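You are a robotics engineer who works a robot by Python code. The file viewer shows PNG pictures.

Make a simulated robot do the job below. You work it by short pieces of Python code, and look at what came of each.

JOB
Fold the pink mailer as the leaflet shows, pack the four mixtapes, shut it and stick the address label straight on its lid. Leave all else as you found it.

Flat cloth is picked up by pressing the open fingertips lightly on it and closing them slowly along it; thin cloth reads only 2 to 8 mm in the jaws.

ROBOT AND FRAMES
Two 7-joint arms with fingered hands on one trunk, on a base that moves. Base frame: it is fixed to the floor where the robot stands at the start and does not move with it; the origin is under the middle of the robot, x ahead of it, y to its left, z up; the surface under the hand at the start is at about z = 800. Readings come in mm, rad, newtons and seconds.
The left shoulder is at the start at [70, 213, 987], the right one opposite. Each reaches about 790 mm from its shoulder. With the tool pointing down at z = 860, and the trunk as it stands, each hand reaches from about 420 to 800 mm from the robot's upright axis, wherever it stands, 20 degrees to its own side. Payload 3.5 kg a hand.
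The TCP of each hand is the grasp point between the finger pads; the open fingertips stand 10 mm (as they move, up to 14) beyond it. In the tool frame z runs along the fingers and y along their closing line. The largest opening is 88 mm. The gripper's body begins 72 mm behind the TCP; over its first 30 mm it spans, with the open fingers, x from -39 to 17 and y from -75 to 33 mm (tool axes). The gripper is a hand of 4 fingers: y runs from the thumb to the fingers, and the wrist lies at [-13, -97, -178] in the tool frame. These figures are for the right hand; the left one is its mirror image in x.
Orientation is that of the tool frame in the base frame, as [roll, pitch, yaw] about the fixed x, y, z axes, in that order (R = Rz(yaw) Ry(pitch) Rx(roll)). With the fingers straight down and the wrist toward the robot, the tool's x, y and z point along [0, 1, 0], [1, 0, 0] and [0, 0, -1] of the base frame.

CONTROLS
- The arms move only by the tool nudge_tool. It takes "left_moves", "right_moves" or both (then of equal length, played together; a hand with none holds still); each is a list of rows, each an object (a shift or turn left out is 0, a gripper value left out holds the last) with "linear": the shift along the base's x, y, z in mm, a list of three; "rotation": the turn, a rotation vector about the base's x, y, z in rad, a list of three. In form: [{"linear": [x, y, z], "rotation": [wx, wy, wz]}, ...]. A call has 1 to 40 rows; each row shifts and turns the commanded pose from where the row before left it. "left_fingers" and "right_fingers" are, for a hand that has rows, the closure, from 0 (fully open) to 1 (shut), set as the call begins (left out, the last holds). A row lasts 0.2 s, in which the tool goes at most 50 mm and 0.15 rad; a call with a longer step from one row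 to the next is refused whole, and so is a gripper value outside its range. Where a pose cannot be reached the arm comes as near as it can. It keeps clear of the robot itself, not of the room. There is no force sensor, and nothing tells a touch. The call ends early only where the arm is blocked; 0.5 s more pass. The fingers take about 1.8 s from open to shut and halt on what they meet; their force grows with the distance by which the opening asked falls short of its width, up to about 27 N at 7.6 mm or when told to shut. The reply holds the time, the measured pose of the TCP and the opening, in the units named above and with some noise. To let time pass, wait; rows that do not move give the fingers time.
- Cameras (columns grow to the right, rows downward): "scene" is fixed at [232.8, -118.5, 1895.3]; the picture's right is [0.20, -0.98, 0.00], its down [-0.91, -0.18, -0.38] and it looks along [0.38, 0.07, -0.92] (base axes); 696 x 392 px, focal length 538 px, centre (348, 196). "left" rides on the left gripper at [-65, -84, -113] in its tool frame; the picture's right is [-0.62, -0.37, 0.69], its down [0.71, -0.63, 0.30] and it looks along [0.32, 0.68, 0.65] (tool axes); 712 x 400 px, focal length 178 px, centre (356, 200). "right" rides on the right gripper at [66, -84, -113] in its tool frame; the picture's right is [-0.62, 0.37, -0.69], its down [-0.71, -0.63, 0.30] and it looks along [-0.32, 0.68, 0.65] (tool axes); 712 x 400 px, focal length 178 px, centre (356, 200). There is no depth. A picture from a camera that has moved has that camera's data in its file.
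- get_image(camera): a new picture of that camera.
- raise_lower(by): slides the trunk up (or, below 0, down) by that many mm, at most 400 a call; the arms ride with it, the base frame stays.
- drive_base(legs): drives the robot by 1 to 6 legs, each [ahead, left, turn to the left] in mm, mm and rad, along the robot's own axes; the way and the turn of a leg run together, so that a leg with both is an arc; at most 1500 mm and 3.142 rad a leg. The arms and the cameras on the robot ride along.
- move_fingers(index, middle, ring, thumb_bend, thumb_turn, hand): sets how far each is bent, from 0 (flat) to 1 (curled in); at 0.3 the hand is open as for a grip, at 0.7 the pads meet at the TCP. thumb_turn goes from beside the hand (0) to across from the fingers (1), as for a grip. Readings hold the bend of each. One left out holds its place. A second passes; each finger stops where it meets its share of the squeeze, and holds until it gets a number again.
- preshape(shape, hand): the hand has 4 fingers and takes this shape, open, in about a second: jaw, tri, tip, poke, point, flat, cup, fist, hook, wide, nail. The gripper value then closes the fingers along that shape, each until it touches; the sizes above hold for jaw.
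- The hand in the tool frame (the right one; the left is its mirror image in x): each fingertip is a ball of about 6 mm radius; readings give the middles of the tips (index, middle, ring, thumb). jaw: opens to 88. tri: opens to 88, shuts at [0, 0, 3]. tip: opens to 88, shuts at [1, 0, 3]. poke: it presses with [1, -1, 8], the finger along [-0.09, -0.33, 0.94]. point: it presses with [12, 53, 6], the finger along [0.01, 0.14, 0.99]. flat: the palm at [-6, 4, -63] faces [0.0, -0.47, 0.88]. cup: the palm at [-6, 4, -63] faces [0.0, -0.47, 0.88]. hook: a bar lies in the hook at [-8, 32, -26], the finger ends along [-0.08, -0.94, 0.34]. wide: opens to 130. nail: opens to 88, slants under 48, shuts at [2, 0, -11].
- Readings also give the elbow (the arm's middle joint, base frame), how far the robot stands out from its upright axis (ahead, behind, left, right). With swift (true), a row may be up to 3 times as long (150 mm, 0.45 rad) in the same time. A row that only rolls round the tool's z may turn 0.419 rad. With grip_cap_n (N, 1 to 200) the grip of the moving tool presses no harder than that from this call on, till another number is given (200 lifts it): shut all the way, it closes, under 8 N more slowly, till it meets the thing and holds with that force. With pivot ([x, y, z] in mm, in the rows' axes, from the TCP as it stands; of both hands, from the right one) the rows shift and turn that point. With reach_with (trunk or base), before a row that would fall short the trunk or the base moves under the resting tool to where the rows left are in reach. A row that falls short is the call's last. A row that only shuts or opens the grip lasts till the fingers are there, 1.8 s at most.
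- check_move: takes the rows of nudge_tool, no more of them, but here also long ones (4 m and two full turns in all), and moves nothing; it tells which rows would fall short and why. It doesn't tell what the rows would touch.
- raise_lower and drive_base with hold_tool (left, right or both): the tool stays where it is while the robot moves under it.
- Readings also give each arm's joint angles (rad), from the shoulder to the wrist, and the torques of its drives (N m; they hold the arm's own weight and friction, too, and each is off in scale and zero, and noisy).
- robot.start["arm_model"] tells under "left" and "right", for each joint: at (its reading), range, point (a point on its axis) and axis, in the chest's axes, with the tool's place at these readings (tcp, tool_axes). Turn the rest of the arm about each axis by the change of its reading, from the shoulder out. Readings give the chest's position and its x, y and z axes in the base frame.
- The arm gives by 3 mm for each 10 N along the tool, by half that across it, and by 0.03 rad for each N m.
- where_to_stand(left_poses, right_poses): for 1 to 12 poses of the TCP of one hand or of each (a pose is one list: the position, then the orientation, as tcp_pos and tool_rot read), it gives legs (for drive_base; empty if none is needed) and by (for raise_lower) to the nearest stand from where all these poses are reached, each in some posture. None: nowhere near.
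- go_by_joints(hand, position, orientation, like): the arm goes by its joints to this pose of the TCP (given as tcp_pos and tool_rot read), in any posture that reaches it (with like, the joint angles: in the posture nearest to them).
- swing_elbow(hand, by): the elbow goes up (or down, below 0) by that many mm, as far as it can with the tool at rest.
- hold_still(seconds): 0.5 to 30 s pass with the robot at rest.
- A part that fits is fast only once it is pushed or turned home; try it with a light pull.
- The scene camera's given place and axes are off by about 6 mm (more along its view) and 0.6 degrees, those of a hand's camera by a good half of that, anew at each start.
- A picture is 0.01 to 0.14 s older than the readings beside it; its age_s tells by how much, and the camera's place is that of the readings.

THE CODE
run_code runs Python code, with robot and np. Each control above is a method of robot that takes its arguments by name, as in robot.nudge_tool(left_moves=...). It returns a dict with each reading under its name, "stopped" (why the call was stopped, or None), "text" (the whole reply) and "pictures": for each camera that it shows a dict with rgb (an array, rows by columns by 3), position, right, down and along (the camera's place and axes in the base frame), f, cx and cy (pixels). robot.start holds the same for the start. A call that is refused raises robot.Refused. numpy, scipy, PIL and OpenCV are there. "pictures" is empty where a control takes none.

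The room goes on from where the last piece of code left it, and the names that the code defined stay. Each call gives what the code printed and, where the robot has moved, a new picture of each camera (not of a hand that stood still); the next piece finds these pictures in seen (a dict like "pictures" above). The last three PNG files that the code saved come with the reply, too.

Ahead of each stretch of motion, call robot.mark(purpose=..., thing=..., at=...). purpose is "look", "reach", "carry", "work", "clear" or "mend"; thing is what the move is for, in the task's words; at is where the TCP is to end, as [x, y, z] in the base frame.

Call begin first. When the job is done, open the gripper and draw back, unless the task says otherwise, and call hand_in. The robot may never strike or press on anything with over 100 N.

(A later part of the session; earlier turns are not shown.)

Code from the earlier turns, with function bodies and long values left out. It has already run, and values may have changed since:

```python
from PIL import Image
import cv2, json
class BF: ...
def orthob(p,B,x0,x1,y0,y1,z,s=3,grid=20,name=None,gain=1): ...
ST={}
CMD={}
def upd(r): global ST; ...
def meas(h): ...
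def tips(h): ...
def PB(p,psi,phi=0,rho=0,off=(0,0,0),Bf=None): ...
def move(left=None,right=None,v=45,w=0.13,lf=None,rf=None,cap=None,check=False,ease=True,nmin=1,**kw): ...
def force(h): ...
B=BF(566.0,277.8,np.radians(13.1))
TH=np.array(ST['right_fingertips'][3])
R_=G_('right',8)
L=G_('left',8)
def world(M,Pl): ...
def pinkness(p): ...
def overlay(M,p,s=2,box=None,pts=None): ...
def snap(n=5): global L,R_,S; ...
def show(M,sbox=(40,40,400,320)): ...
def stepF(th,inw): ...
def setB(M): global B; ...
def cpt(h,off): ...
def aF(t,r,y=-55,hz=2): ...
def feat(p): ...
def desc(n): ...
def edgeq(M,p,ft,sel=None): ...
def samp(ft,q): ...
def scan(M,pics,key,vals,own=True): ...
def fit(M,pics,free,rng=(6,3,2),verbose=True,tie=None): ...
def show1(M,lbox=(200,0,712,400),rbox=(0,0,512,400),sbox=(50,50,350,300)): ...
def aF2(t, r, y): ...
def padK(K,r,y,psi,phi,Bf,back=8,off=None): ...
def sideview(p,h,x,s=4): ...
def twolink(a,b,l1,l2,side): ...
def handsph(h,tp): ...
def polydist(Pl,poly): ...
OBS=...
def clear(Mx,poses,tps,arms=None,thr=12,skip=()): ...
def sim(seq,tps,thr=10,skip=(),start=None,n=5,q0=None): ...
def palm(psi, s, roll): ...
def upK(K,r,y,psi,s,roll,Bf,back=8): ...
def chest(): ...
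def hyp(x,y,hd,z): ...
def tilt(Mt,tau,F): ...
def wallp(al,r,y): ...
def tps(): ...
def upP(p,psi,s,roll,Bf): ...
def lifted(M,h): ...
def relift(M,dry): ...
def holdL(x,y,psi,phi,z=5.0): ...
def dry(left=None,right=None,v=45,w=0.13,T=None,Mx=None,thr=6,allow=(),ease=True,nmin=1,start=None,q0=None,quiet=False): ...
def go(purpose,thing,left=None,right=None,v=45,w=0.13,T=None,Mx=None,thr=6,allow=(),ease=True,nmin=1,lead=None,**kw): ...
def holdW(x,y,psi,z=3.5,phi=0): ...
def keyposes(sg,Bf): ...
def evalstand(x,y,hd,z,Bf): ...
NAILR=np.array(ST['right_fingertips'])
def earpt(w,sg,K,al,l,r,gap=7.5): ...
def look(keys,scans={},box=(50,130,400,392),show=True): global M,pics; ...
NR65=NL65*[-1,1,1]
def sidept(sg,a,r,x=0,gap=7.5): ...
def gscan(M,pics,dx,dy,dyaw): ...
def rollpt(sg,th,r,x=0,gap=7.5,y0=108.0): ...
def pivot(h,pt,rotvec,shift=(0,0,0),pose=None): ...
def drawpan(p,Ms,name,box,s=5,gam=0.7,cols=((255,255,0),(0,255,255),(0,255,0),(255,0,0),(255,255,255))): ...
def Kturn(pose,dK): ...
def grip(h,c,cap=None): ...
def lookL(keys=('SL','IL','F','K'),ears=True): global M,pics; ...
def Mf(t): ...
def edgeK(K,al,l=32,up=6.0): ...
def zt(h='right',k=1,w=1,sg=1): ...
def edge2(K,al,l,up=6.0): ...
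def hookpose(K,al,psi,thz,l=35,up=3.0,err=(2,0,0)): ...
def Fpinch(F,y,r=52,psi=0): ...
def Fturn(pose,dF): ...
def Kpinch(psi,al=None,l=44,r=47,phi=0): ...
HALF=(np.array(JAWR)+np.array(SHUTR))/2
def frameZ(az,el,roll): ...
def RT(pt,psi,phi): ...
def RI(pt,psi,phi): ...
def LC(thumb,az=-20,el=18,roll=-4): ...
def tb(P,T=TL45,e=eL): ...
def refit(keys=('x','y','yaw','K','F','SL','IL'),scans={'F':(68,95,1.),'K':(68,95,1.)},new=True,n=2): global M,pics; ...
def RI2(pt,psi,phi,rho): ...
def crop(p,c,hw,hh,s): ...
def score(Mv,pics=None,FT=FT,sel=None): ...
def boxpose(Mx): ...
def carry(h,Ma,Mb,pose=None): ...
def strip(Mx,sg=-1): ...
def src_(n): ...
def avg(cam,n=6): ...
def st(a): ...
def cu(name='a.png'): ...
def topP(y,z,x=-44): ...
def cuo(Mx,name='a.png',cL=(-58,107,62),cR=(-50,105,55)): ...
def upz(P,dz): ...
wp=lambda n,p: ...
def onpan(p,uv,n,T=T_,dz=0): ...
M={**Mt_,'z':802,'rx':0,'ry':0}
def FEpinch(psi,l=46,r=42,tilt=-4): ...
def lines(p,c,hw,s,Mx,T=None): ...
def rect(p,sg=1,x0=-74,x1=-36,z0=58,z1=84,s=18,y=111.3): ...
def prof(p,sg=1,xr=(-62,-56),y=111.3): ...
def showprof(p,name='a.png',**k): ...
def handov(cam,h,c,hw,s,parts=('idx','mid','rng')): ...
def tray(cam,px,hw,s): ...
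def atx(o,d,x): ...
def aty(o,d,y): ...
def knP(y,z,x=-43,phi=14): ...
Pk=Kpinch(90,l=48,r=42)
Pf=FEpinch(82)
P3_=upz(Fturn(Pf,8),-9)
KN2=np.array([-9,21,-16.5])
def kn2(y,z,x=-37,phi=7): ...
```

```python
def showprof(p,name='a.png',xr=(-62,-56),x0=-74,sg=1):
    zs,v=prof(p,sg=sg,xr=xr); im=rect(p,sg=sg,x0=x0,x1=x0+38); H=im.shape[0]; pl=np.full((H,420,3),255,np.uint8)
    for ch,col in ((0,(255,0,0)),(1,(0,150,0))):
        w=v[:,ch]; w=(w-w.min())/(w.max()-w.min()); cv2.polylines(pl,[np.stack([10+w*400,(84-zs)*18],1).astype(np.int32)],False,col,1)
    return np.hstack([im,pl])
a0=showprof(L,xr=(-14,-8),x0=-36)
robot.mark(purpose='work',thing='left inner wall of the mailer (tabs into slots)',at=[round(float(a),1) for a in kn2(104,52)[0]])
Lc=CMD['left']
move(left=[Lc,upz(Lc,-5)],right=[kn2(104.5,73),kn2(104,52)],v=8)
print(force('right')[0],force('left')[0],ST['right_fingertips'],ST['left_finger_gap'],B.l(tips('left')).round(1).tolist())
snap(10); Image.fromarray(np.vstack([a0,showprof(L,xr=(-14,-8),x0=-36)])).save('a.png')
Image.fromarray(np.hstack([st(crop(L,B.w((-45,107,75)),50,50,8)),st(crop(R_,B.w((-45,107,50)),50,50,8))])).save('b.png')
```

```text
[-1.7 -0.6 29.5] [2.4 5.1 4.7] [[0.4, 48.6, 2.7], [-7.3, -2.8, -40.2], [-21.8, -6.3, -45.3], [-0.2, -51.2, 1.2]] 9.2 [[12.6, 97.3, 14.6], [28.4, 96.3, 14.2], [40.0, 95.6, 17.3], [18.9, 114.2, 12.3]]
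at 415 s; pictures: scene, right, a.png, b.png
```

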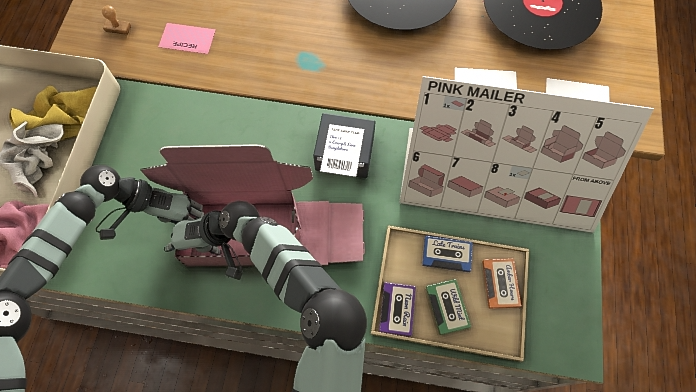

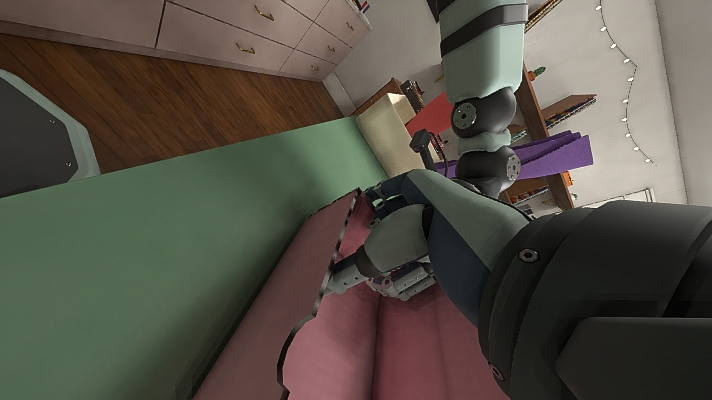

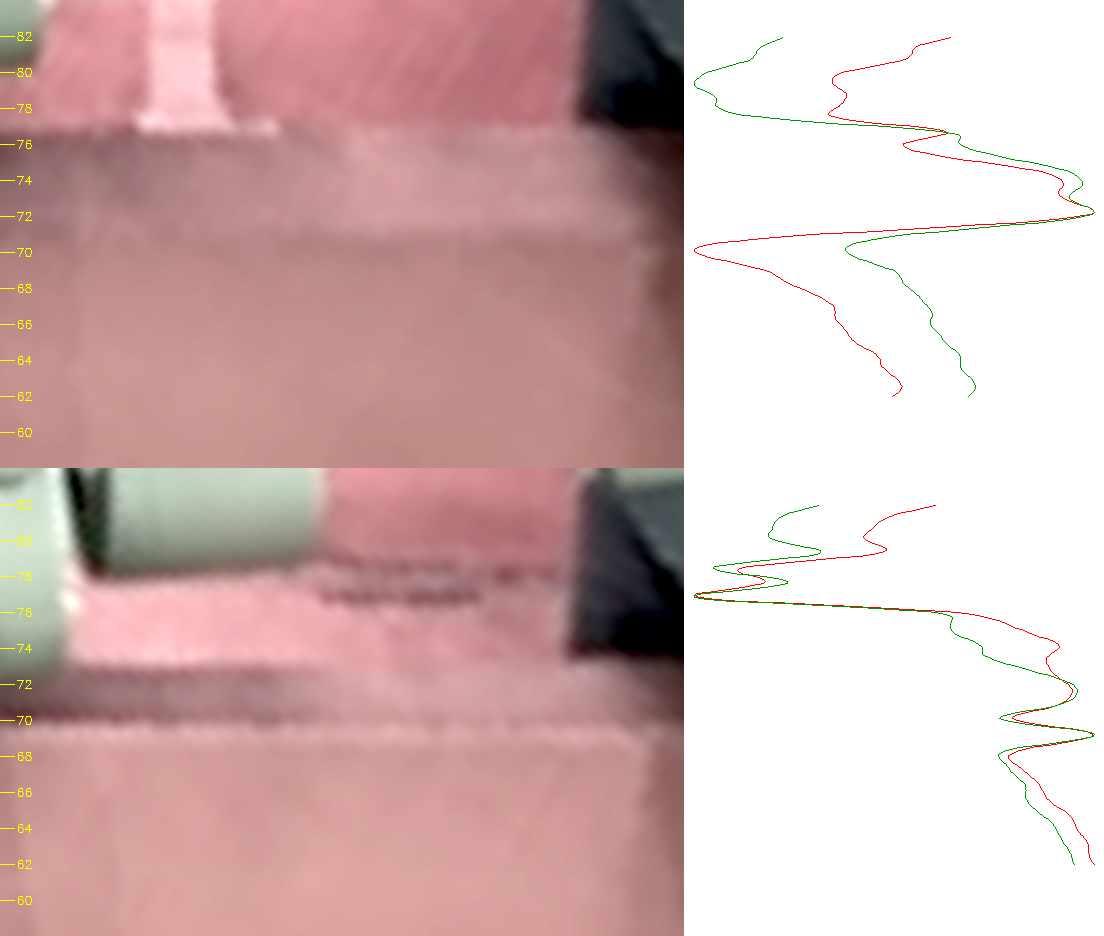

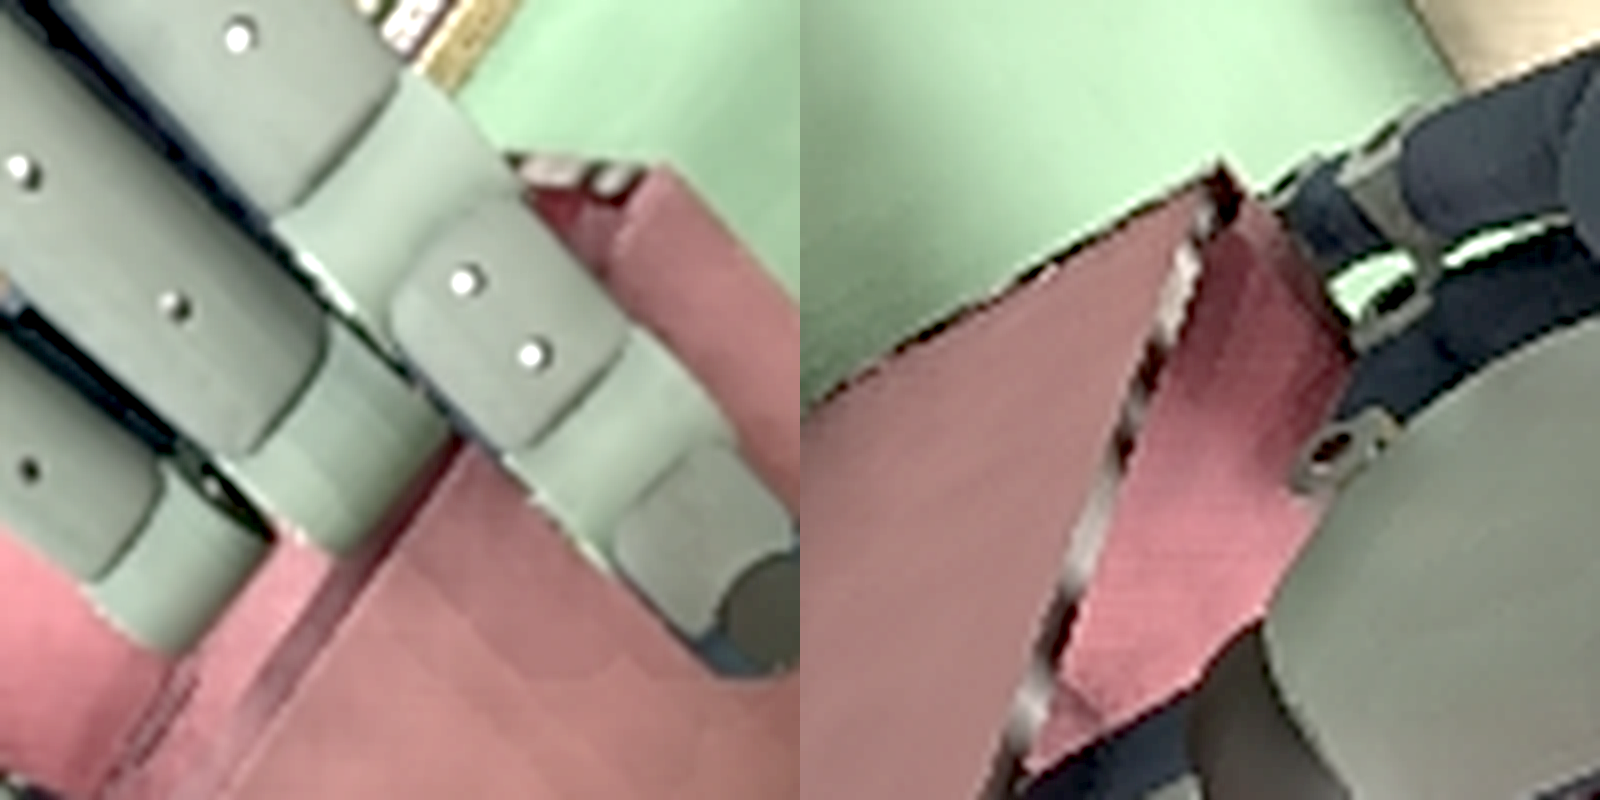

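```python
a0=showprof(L,xr=(-26,-20),x0=-36)
move(left=[upz(CMD['left'],-3.5)],right=[kn2(104,48.5)],v=2.5)
print(force('right')[0],force('left')[0],ST['right_fingertips'],ST['left_finger_gap'],B.l(tips('left')).round(1).tolist())
snap(10); Image.fromarray(np.vstack([a0,showprof(L,xr=(-26,-20),x0=-36)])).save('a.png')
```

```text
[-1.8 -0.2 33.7] [2.  5.4 6.9] [[0.4, 48.6, 2.7], [-6.2, -2.5, -38.1], [-21.8, -6.3, -45.3], [-0.2, -51.2, 1.2]] 9.3 [[12.6, 98.2, 13.8], [28.4, 97.2, 13.4], [40.0, 96.5, 16.5], [18.9, 115.1, 11.5]]
at 416 s; pictures: scene, a.png
```

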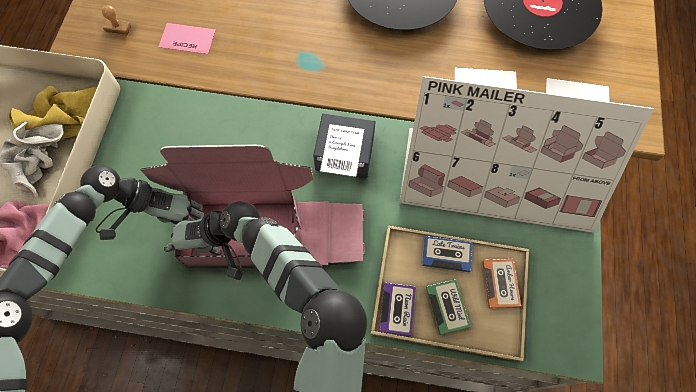

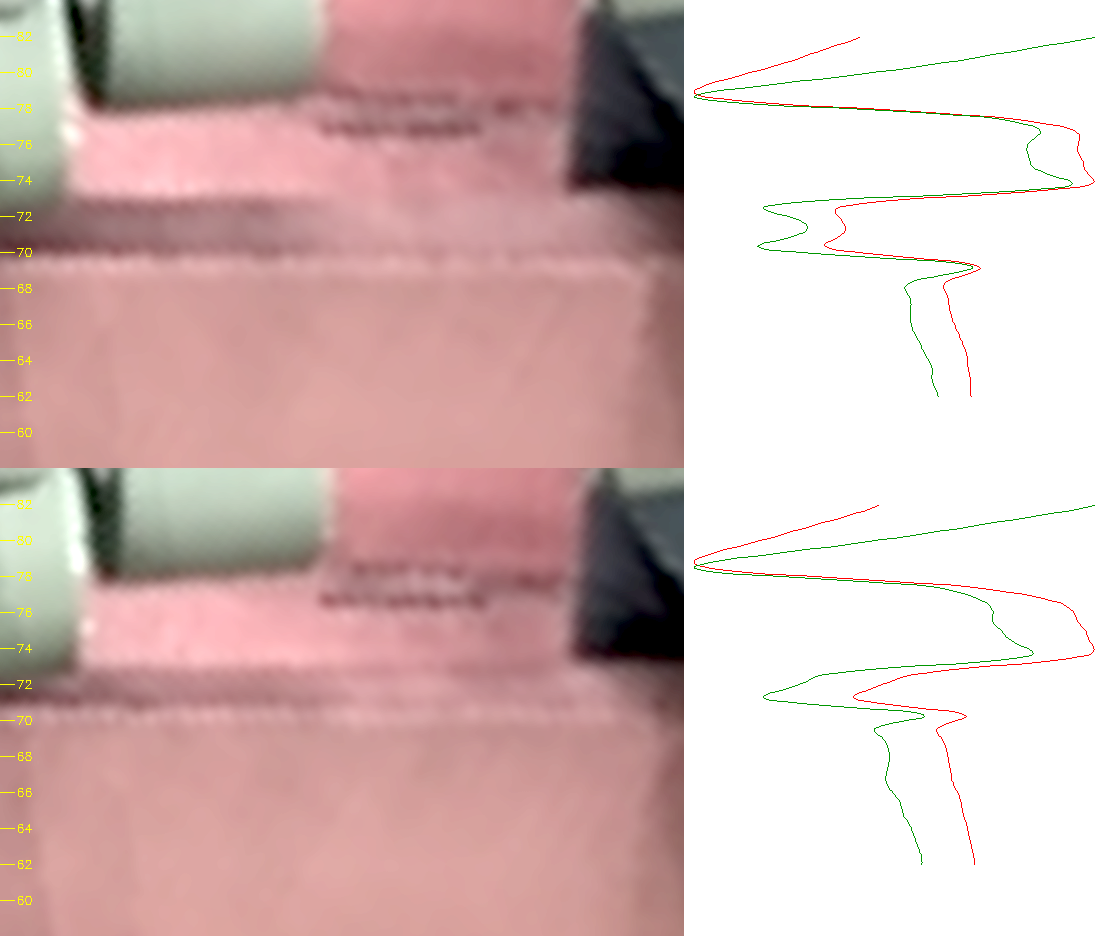

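```python
robot.mark(purpose='clear',thing='left inner wall of the mailer',at=[round(float(a),1) for a in kn2(95,100)[0]])
move(left=[upz(CMD['left'],6)],v=3,lf=0.7,cap=14,nmin=4)
print(ST['left_finger_gap'])
move(right=[kn2(104,74),kn2(98,102)],v=22)
M.update(TL=88,IL=92,SL=90)
refit(keys=('x','y','yaw','K','F','SL','IL'),scans={'F':(78,98,1.),'K':(78,98,1.)})
print(force('left')[0],ST['left_finger_gap'],B.l(tips('left')).round(1).tolist())
cu('b.png'); Image.fromarray(showprof(L,xr=(-26,-20),x0=-36)).save('a.png')
```

```text
26.0
fit {'x': '553.3±0.1', 'y': '172.2±0.2', 'yaw': '11.1±0.1', 'K': '89.8±0.1', 'F': '91.4±0.1', 'SL': '90.8±0.3', 'IL': '89.6±0.7'} n [173, 151, 132] med 0.40
[-0.3  1.5  3. ] 26.9 [[12.2, 89.3, 17.3], [27.6, 87.7, 18.0], [41.7, 87.5, 19.9], [22.3, 126.9, 9.5]]
at 419 s; pictures: scene, right, left, b.png, a.png
```

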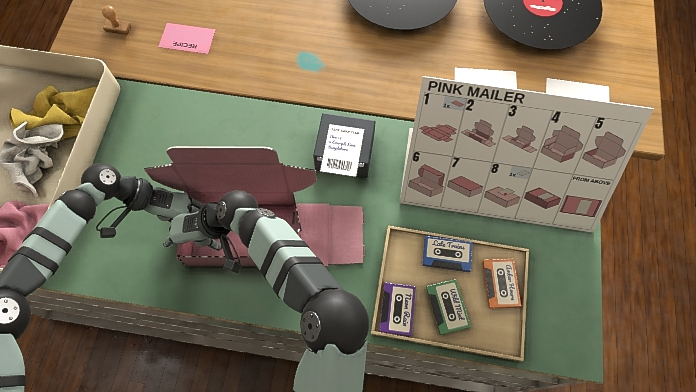

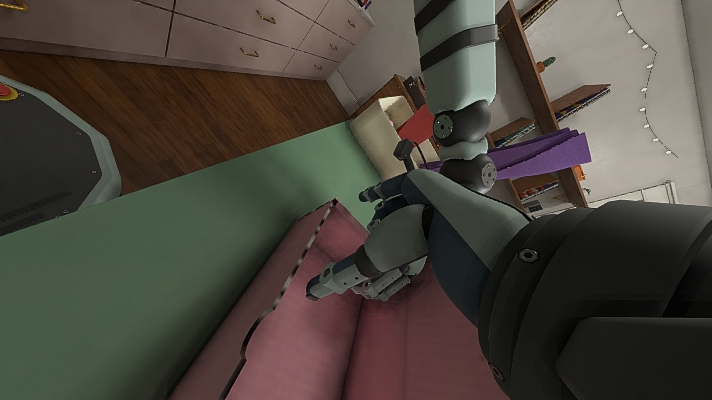

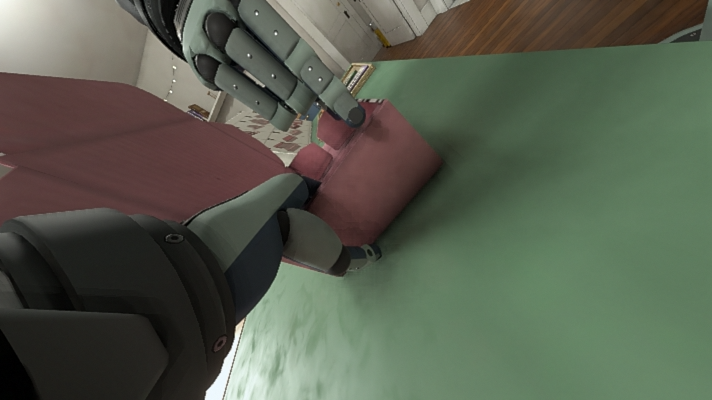

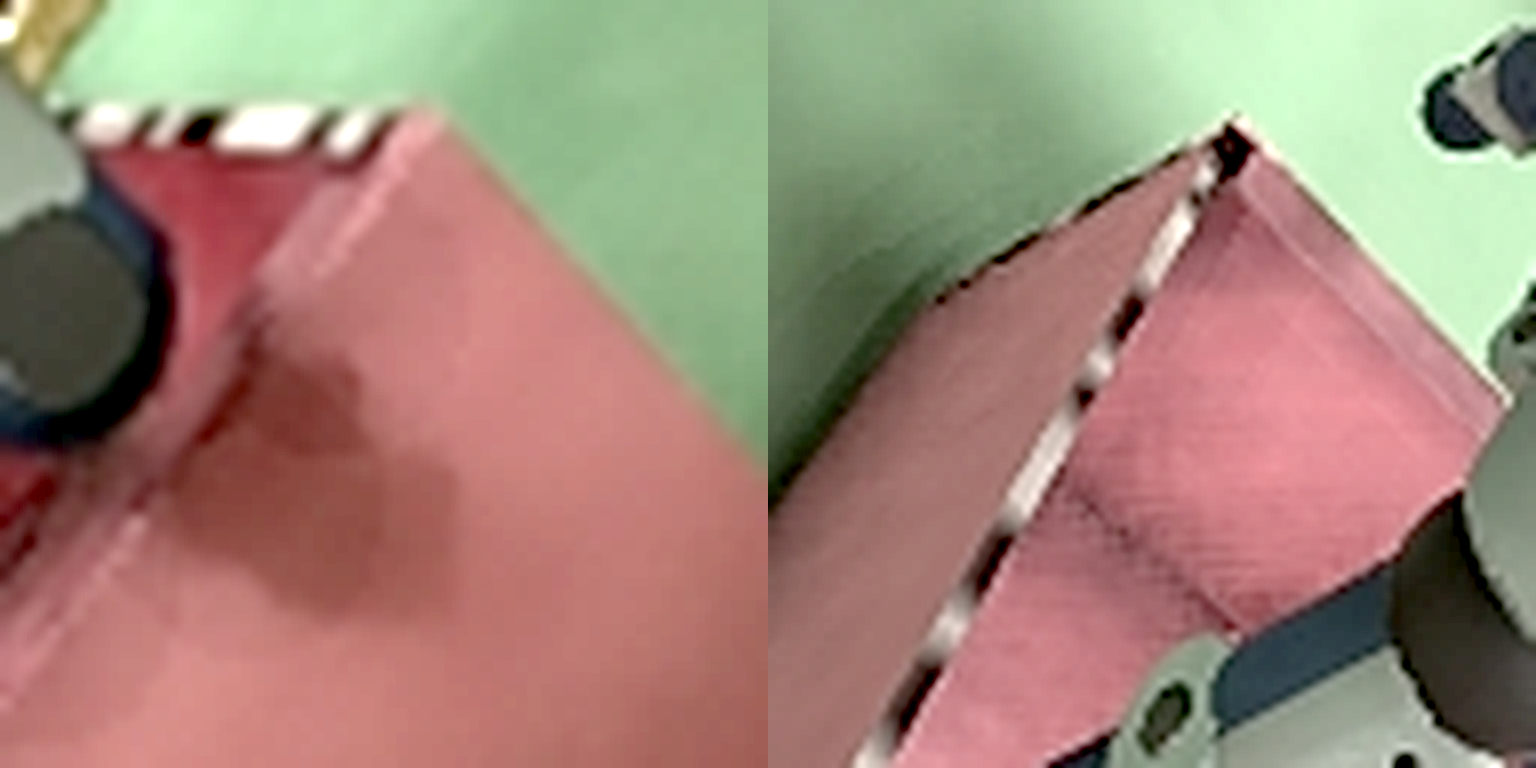

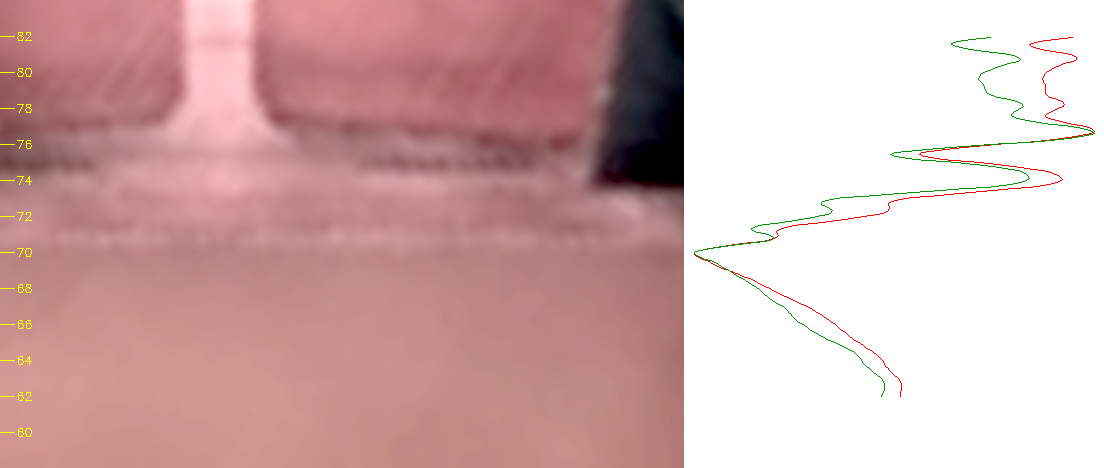

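```python
M.update(TL=90,IL=90,SL=90.5,eFL=90,eKL=90,eFR=78,eKR=72)
Lc=CMD['left']
La=[upz(Lc,40),PB((14,100,96),-93,6),PB((6,62,100),-90,0)]
Ra=[PB((-40,10,100),75,0),PB((-10,-110,100),30,0),PB((0,-146,72),2,0)]
go('reach','right ears of the mailer',left=La,right=Ra,v=45,T={'right':NAILR})
robot.mark(purpose='reach',thing='floor of the mailer (to hold it)',at=[round(float(a),1) for a in B.w((5,36,12))])
r=upd(robot.preshape(shape='nail',hand='left')); print(ST['left_fingertips'])
refit(keys=('x','y','yaw','K','F','eKR','eFR'),scans={'eKR':(55,95,2.),'eFR':(65,95,2.)})
show1(M,sbox=(130,110,400,330))
```

```text
14 rows; margins {'left': (0.54, 14), 'right': (0.61, 1)} end q {'l': [2.0, 0.1, 0.6, 1.0, -0.0, -1.0, -1.4], 'r': [2.2, 0.5, 0.8, 1.7, 0.7, 0.1, -0.4]} 
  BAD {} 
  near {'l.flange/dL': (1, 1), 'l.palm/dL': (3, 1), 'l.idx/r.rng': (25, 1)}
14 rows; every row is in reach
[[0.1, 49.4, 1.7], [6.5, -3.4, -37.9], [20.9, -6.3, -44.2], [0.6, -49.3, 0.0]]
fit {'x': '554.6±0.1', 'y': '171.8±0.1', 'yaw': '11.3±0.1', 'K': '90.9±0.0', 'F': '89.5±0.1', 'eKR': '71.7±0.4', 'eFR': '85.9±0.6'} n [222, 246, 153] med 0.53
at 424 s; pictures: scene, right, left, s.png, h.png
```

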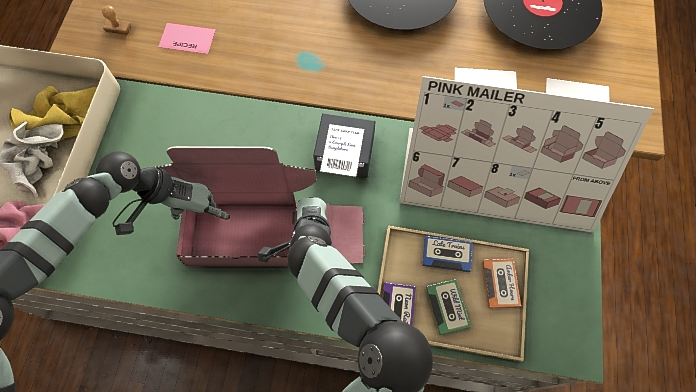

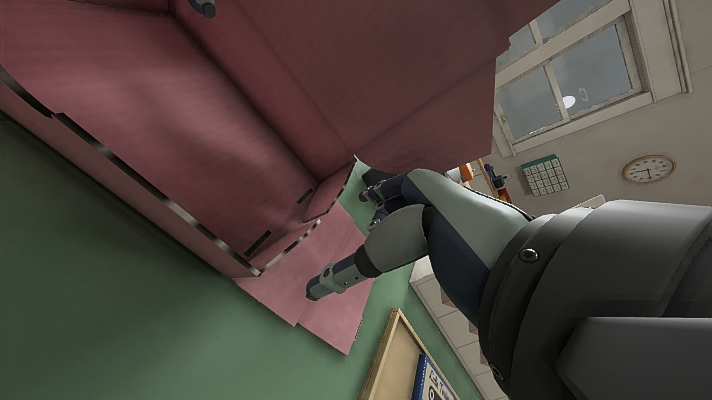

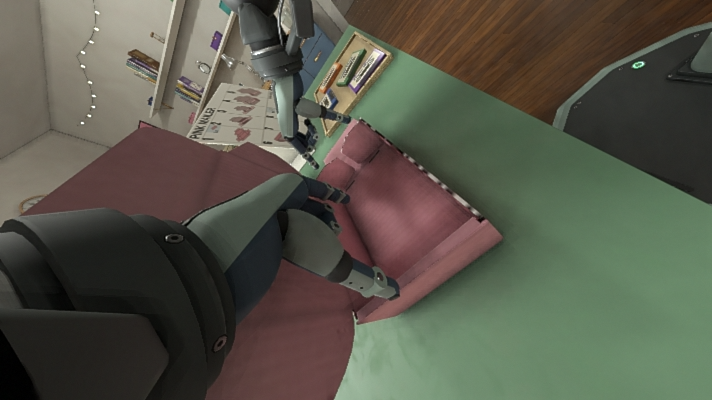

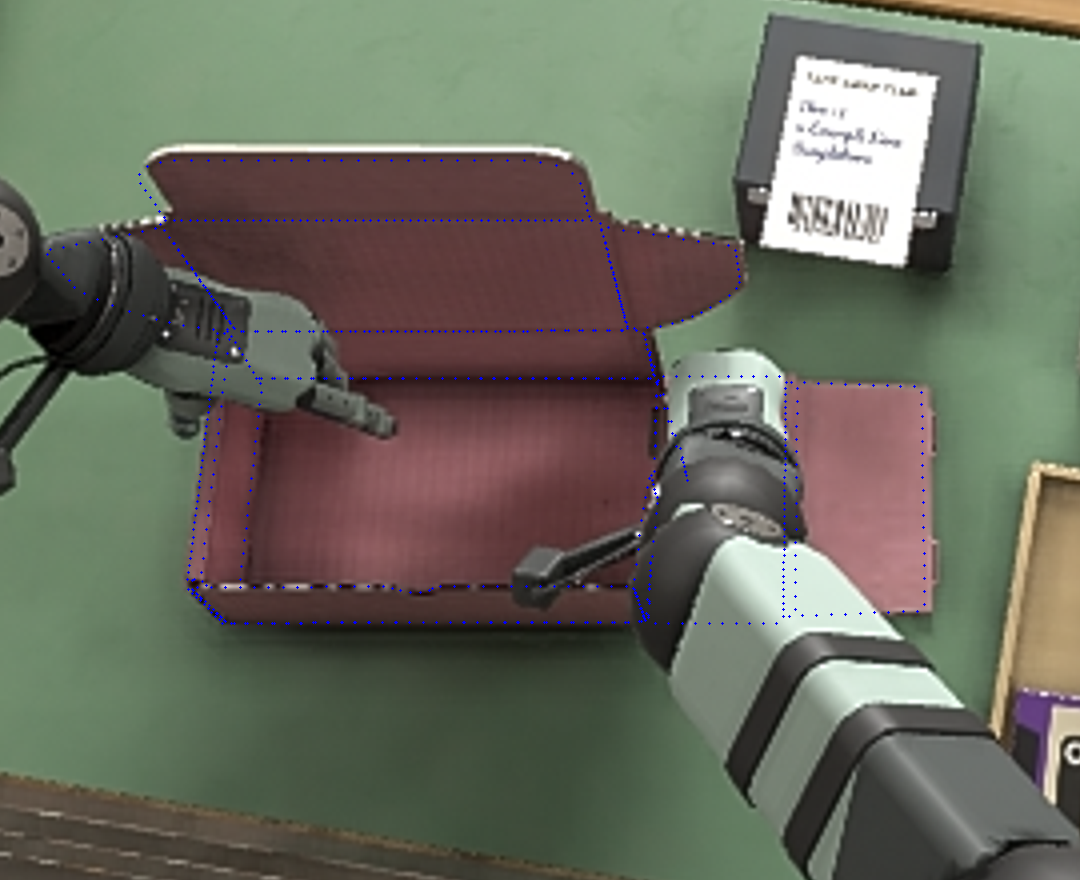

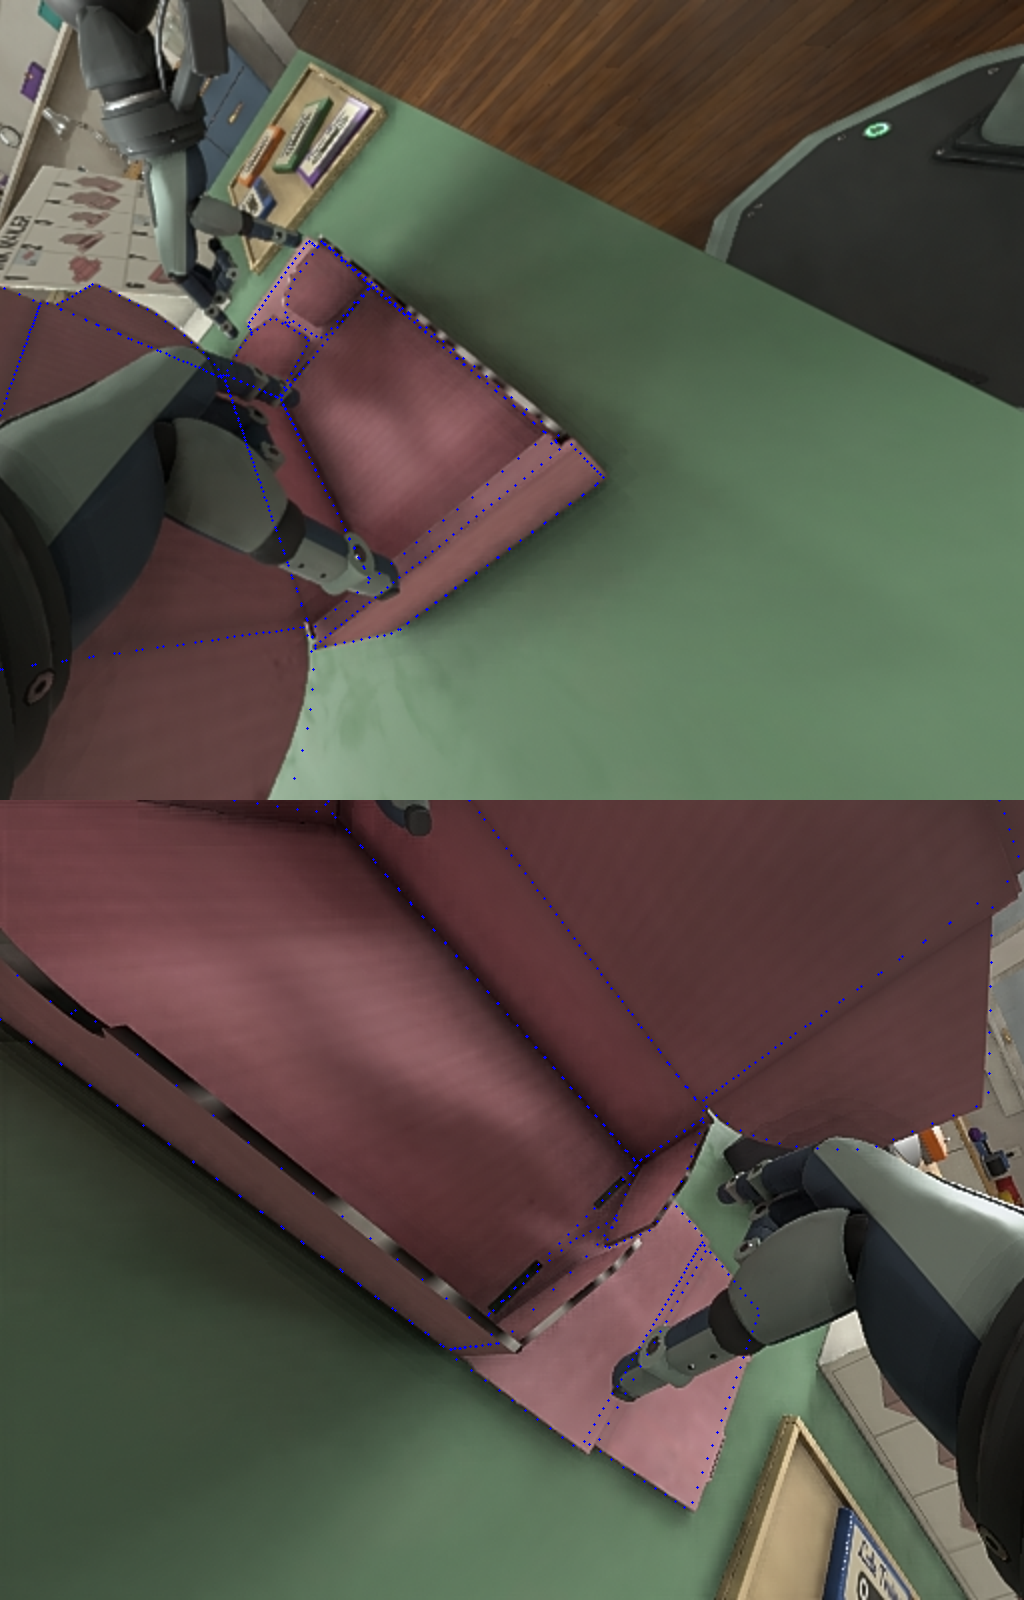

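```python
La=[PB((5,40,80),-90,0),PB((5,36,22),-90,0),PB((5,36,5),-90,0)]
Ra=[PB((-1.5,-146,58),1,0),PB((-1.5,-143,46),0,0),PB((-1.5,-138,44),0,0)]
go('reach','floor of the mailer (to hold it)',left=La,right=Ra,v=[30,35,10],lead='left')
print(force('left')[0],B.l(tips('left')).round(1).tolist(),B.l(tips('right')).round(1).tolist())
Mf=lambda t:{**M,'eKR':72+88*min(1,t*1.1),'eFR':86+74*min(1,t*1.1)}
go('work','right ears of the mailer',right=[PB((-1.5,-105,44),0,0),PB((-1.5,-66,43),0,0)],v=[12,12],Mx=Mf)
M.update(eKR=150,eFR=150)
refit(keys=('x','y','yaw','K','F','eKR','eFR'),scans={'eKR':(120,178,2.),'eFR':(120,178,2.)})
print(force('right')[0],B.l(tips('right')).round(1).tolist())
show1(M,sbox=(130,110,400,330))
```

```text
5 rows; margins {'left': (0.47, 4), 'right': (0.7, 1)} end q {'l': [1.8, 0.1, 0.6, 0.9, -0.0, -0.9, -1.5], 'r': [2.2, 0.4, 0.7, 1.7, 0.7, 0.1, -0.4]} 
  BAD {} 
  near {'l.idx/base': (-5, 5), 'l.thumb/base': (-4, 5), 'l.flange/dL': (3, 4)}
5 rows; every row is in reach
[-0.6  2.6 11.6] [[5.0, -13.5, 6.8], [12.0, 39.3, 47.4], [25.6, 42.0, 54.9], [5.5, 86.7, 6.8]] [[44.7, -138.0, 40.5], [-6.8, -146.8, 82.9], [-10.2, -160.7, 88.3], [-55.1, -139.3, 41.8]]
7 rows; margins {'right': (0.65, 7)} end q {'r': [2.1, 0.3, 0.8, 1.6, 0.7, 0.1, -0.2]} 
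  BAD {} 
  near {'r.idx/eKR': (-8, 4), 'r.thumb/eFR': (-8, 6)}
7 rows; every row is in reach
fit {'x': '556.0±0.0', 'y': '171.4±0.1', 'yaw': '11.1±0.0', 'K': '90.6±0.1', 'F': '89.6±0.1', 'eKR': '155.3±0.5', 'eFR': '172.2±0.2'} n [172, 219, 179] med 0.55
[ 1.  -0.7 -1.1] [[45.4, -68.4, 37.7], [-7.3, -76.6, 79.4], [-10.7, -90.5, 84.8], [-54.8, -67.3, 38.6]]
at 430 s; pictures: scene, right, left, s.png, h.png
```

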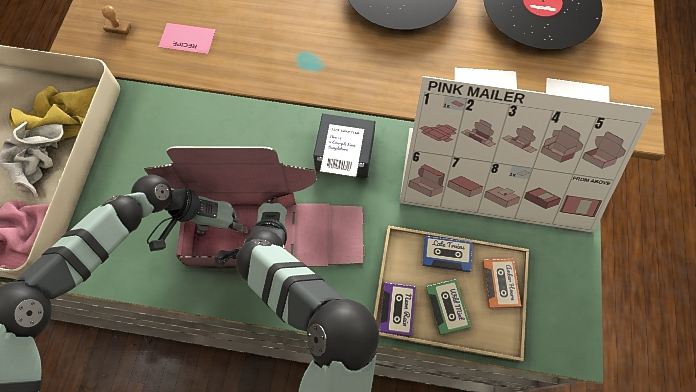

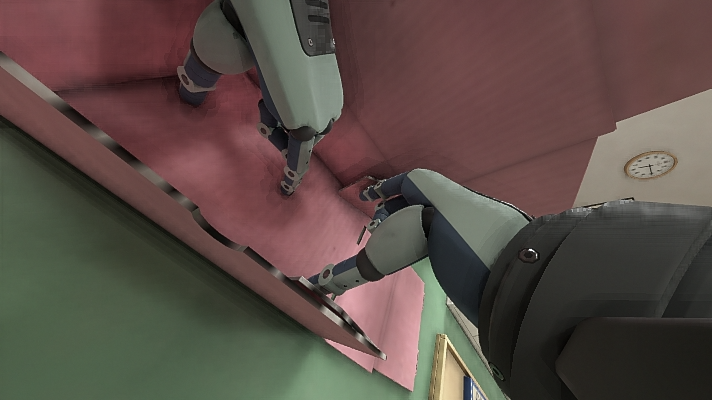

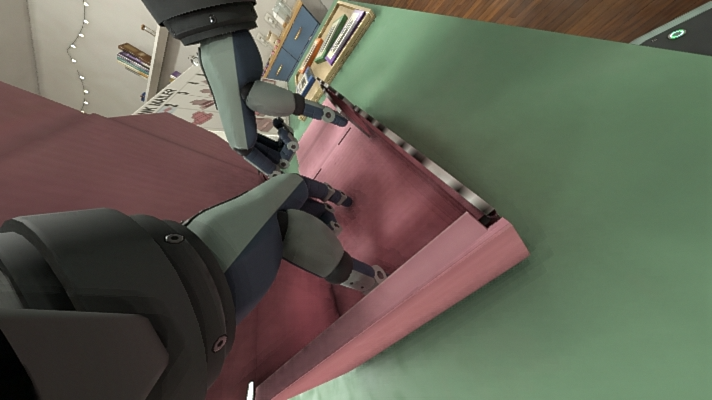

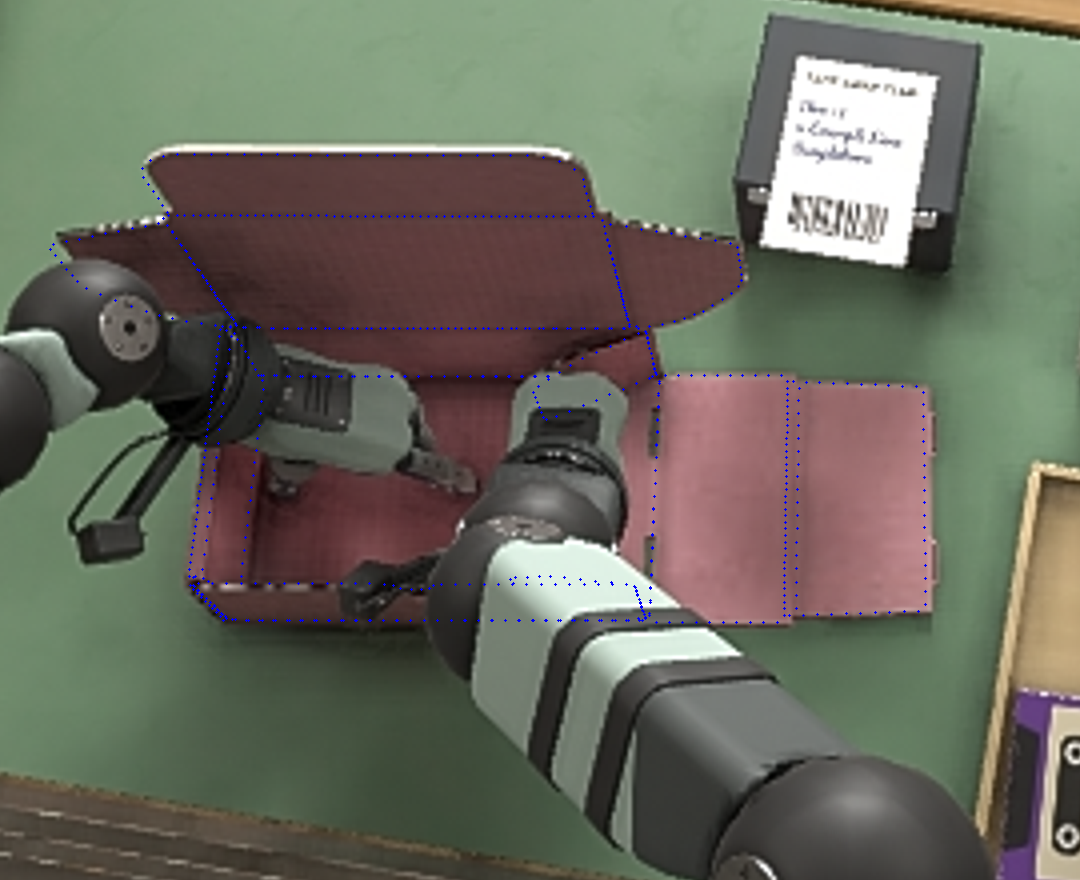

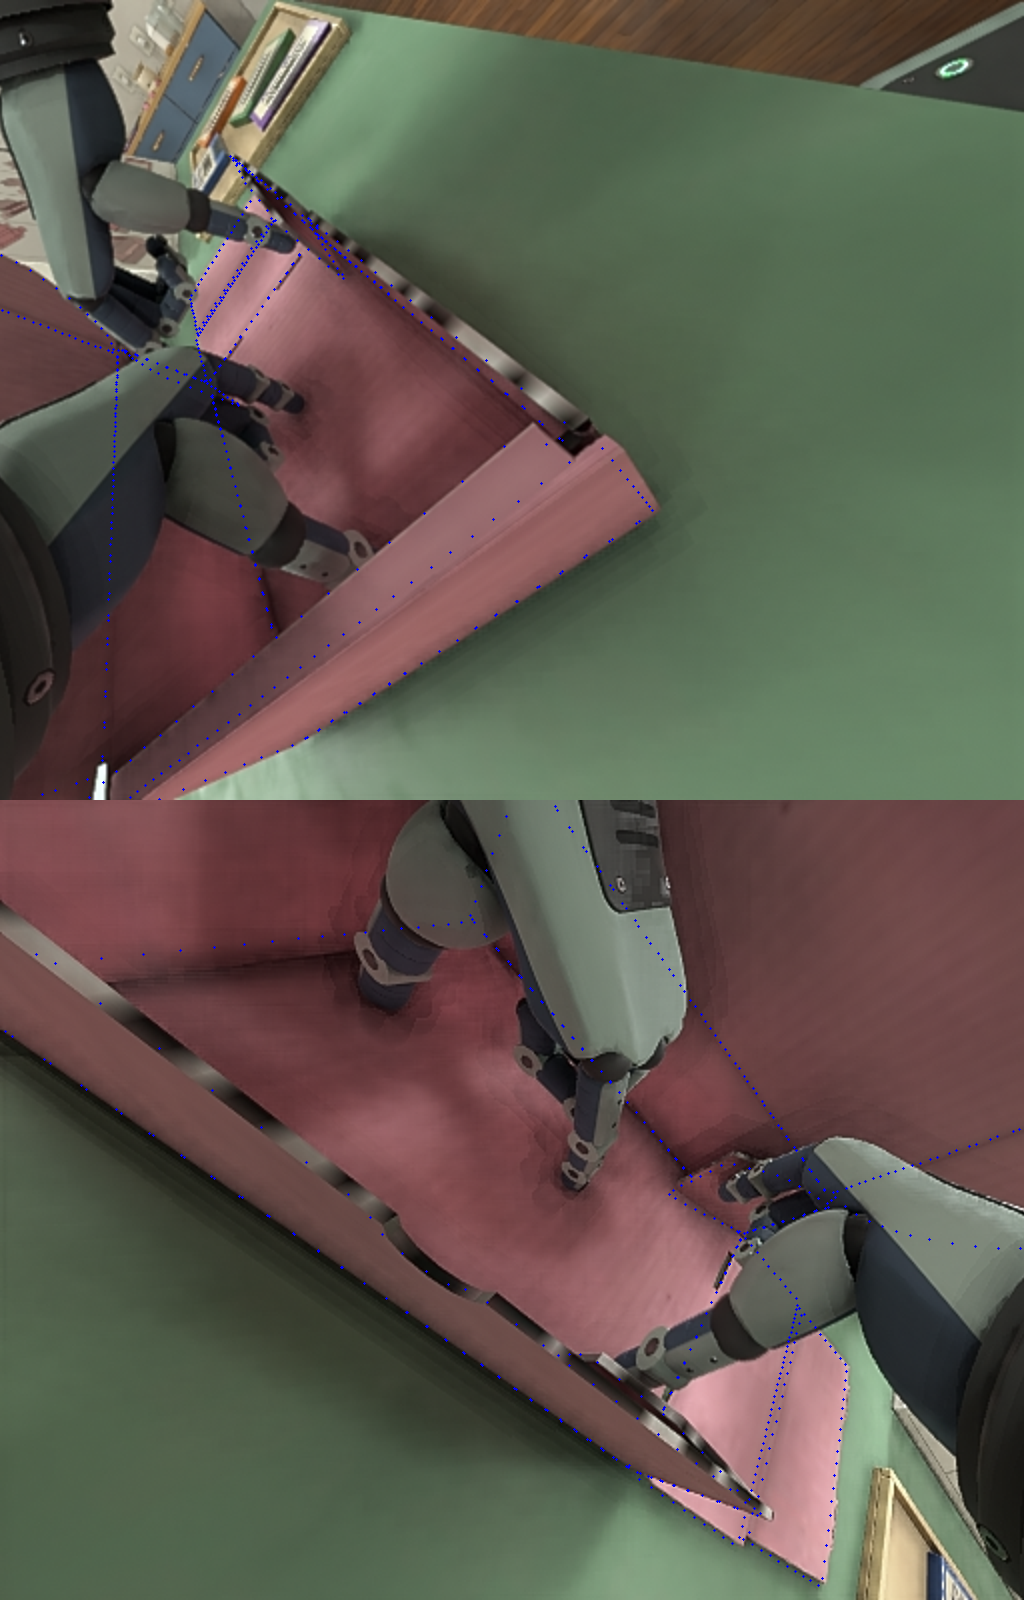

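```python
print(OBS)
Ra=[PB((3,-68,43),0,0),PB((1,-105,45),0,0),PB((0,-150,60),8,0)]
go('clear','right ears of the mailer',right=Ra,v=[6,22,30],Mx=lambda t:{**M,'eKR':158-70*t,'eFR':170-70*t})
M.update(eKR=90,eFR=98)
refit(keys=('x','y','yaw','K','F','eKR','eFR'),scans={'eKR':(70,125,2.),'eFR':(70,125,2.)})
sh=np.array([-12,42,0.]); M2={**M,'x':M['x']+sh[0],'y':M['y']+sh[1]}; B2=BF(M2['x'],M2['y'],np.radians(M2['yaw'])) if False else None
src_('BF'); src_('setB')
```

```text
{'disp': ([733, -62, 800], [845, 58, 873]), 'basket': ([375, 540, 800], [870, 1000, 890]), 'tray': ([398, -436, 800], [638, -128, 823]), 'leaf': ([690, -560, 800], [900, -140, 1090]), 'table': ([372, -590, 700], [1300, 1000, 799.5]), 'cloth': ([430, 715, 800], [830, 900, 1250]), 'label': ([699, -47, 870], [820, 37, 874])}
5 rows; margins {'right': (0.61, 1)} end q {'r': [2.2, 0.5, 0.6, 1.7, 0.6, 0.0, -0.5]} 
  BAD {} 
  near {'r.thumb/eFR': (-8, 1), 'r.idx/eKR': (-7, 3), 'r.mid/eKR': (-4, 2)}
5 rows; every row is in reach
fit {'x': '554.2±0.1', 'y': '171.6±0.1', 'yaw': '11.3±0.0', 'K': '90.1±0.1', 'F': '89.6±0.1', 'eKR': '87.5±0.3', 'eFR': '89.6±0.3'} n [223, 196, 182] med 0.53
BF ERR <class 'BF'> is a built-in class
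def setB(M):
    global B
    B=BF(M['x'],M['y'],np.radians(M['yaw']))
at 434 s; pictures: scene, right
```

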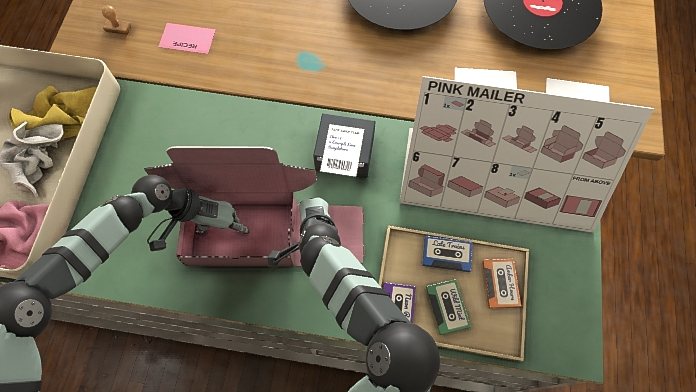

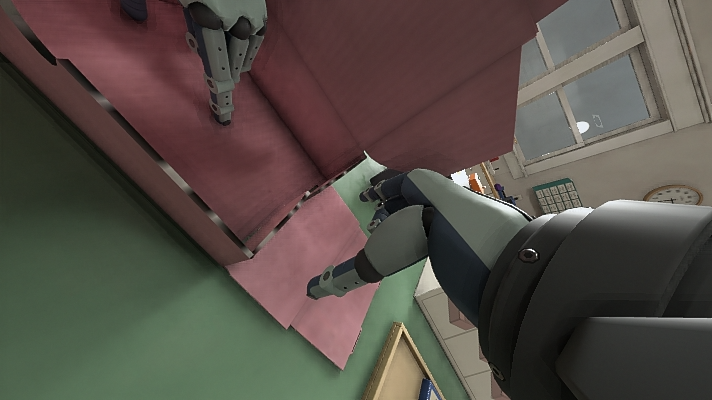

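```python
B2=BF(M2['x'],M2['y'],np.radians(M2['yaw']))
Lc=CMD['left']; up=np.array([0,0,4.5])
La=[(Lc[0]+up+sh*0.25,Lc[1]),(Lc[0]+up+sh*0.8,Lc[1]),(Lc[0]+up*0+sh,Lc[1])]
Ra=[PB((-5,-190,62),35,4,off=TH,Bf=B2),PB((-5,-250,45),72,14,off=TH,Bf=B2),PB((-3,-270,20),84,20,off=TH,Bf=B2)]
Mf=lambda t:{**M,'x':M['x']+sh[0]*t,'y':M['y']+sh[1]*t}
go('reach','right side wall of the mailer',left=La,right=Ra,v=[30,30,25],T={'right':NR65},Mx=Mf,rf=0.65,cap=200)
M=dict(M2,eKR=M['eKR'],eFR=M['eFR']); setB(M)
pics=snap(); M=gscan(M,pics[:1],np.arange(-8,9,4),np.arange(-16,9,4),np.arange(-4,5,2))
refit(keys=('x','y','yaw','K','F','SR'),scans={},new=False)
print(force('left')[0],B.l(tips('left')).round(1).tolist(),B.l(tips('right')).round(1).tolist(),ST['right_fingertips'])
show1(M,sbox=(130,110,400,330)); orthob(R_,B,-70,70,-300,-200,0,6,10,name='a.png');
```

```text
12 rows; margins {'left': (0.47, 1), 'right': (0.72, 1)} end q {'l': [1.9, 0.2, 0.6, 1.0, -0.1, -0.9, -1.5], 'r': [1.7, 0.7, 0.8, 0.8, -0.3, -1.2, -1.6]} 
  BAD {} 
  near {'l.idx/base': (-6, 12), 'l.thumb/base': (-5, 12)}
12 rows; every row is in reach
fit {'x': '547.2±0.1', 'y': '198.9±0.1', 'yaw': '10.8±0.0', 'K': '90.0±0.0', 'F': '91.2±0.1', 'SR': '-0.7±0.2'} n [251, 259, 345] med 0.53
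[-2.  -1.1 13.2] [[2.1, 6.6, 8.3], [9.4, 52.5, 49.7], [23.0, 55.4, 57.1], [1.7, 95.5, 8.8]] [[1.2, -214.5, 32.8], [5.2, -247.7, 50.3], [19.4, -254.6, 56.3], [-3.4, -254.7, 17.6]] [[0.3, 21.5, -11.5], [-6.7, -3.1, -39.2], [-21.4, -6.2, -46.8], [1.2, -21.7, -11.2]]
at 440 s; pictures: scene, right, left, s.png, h.png, a.png
```

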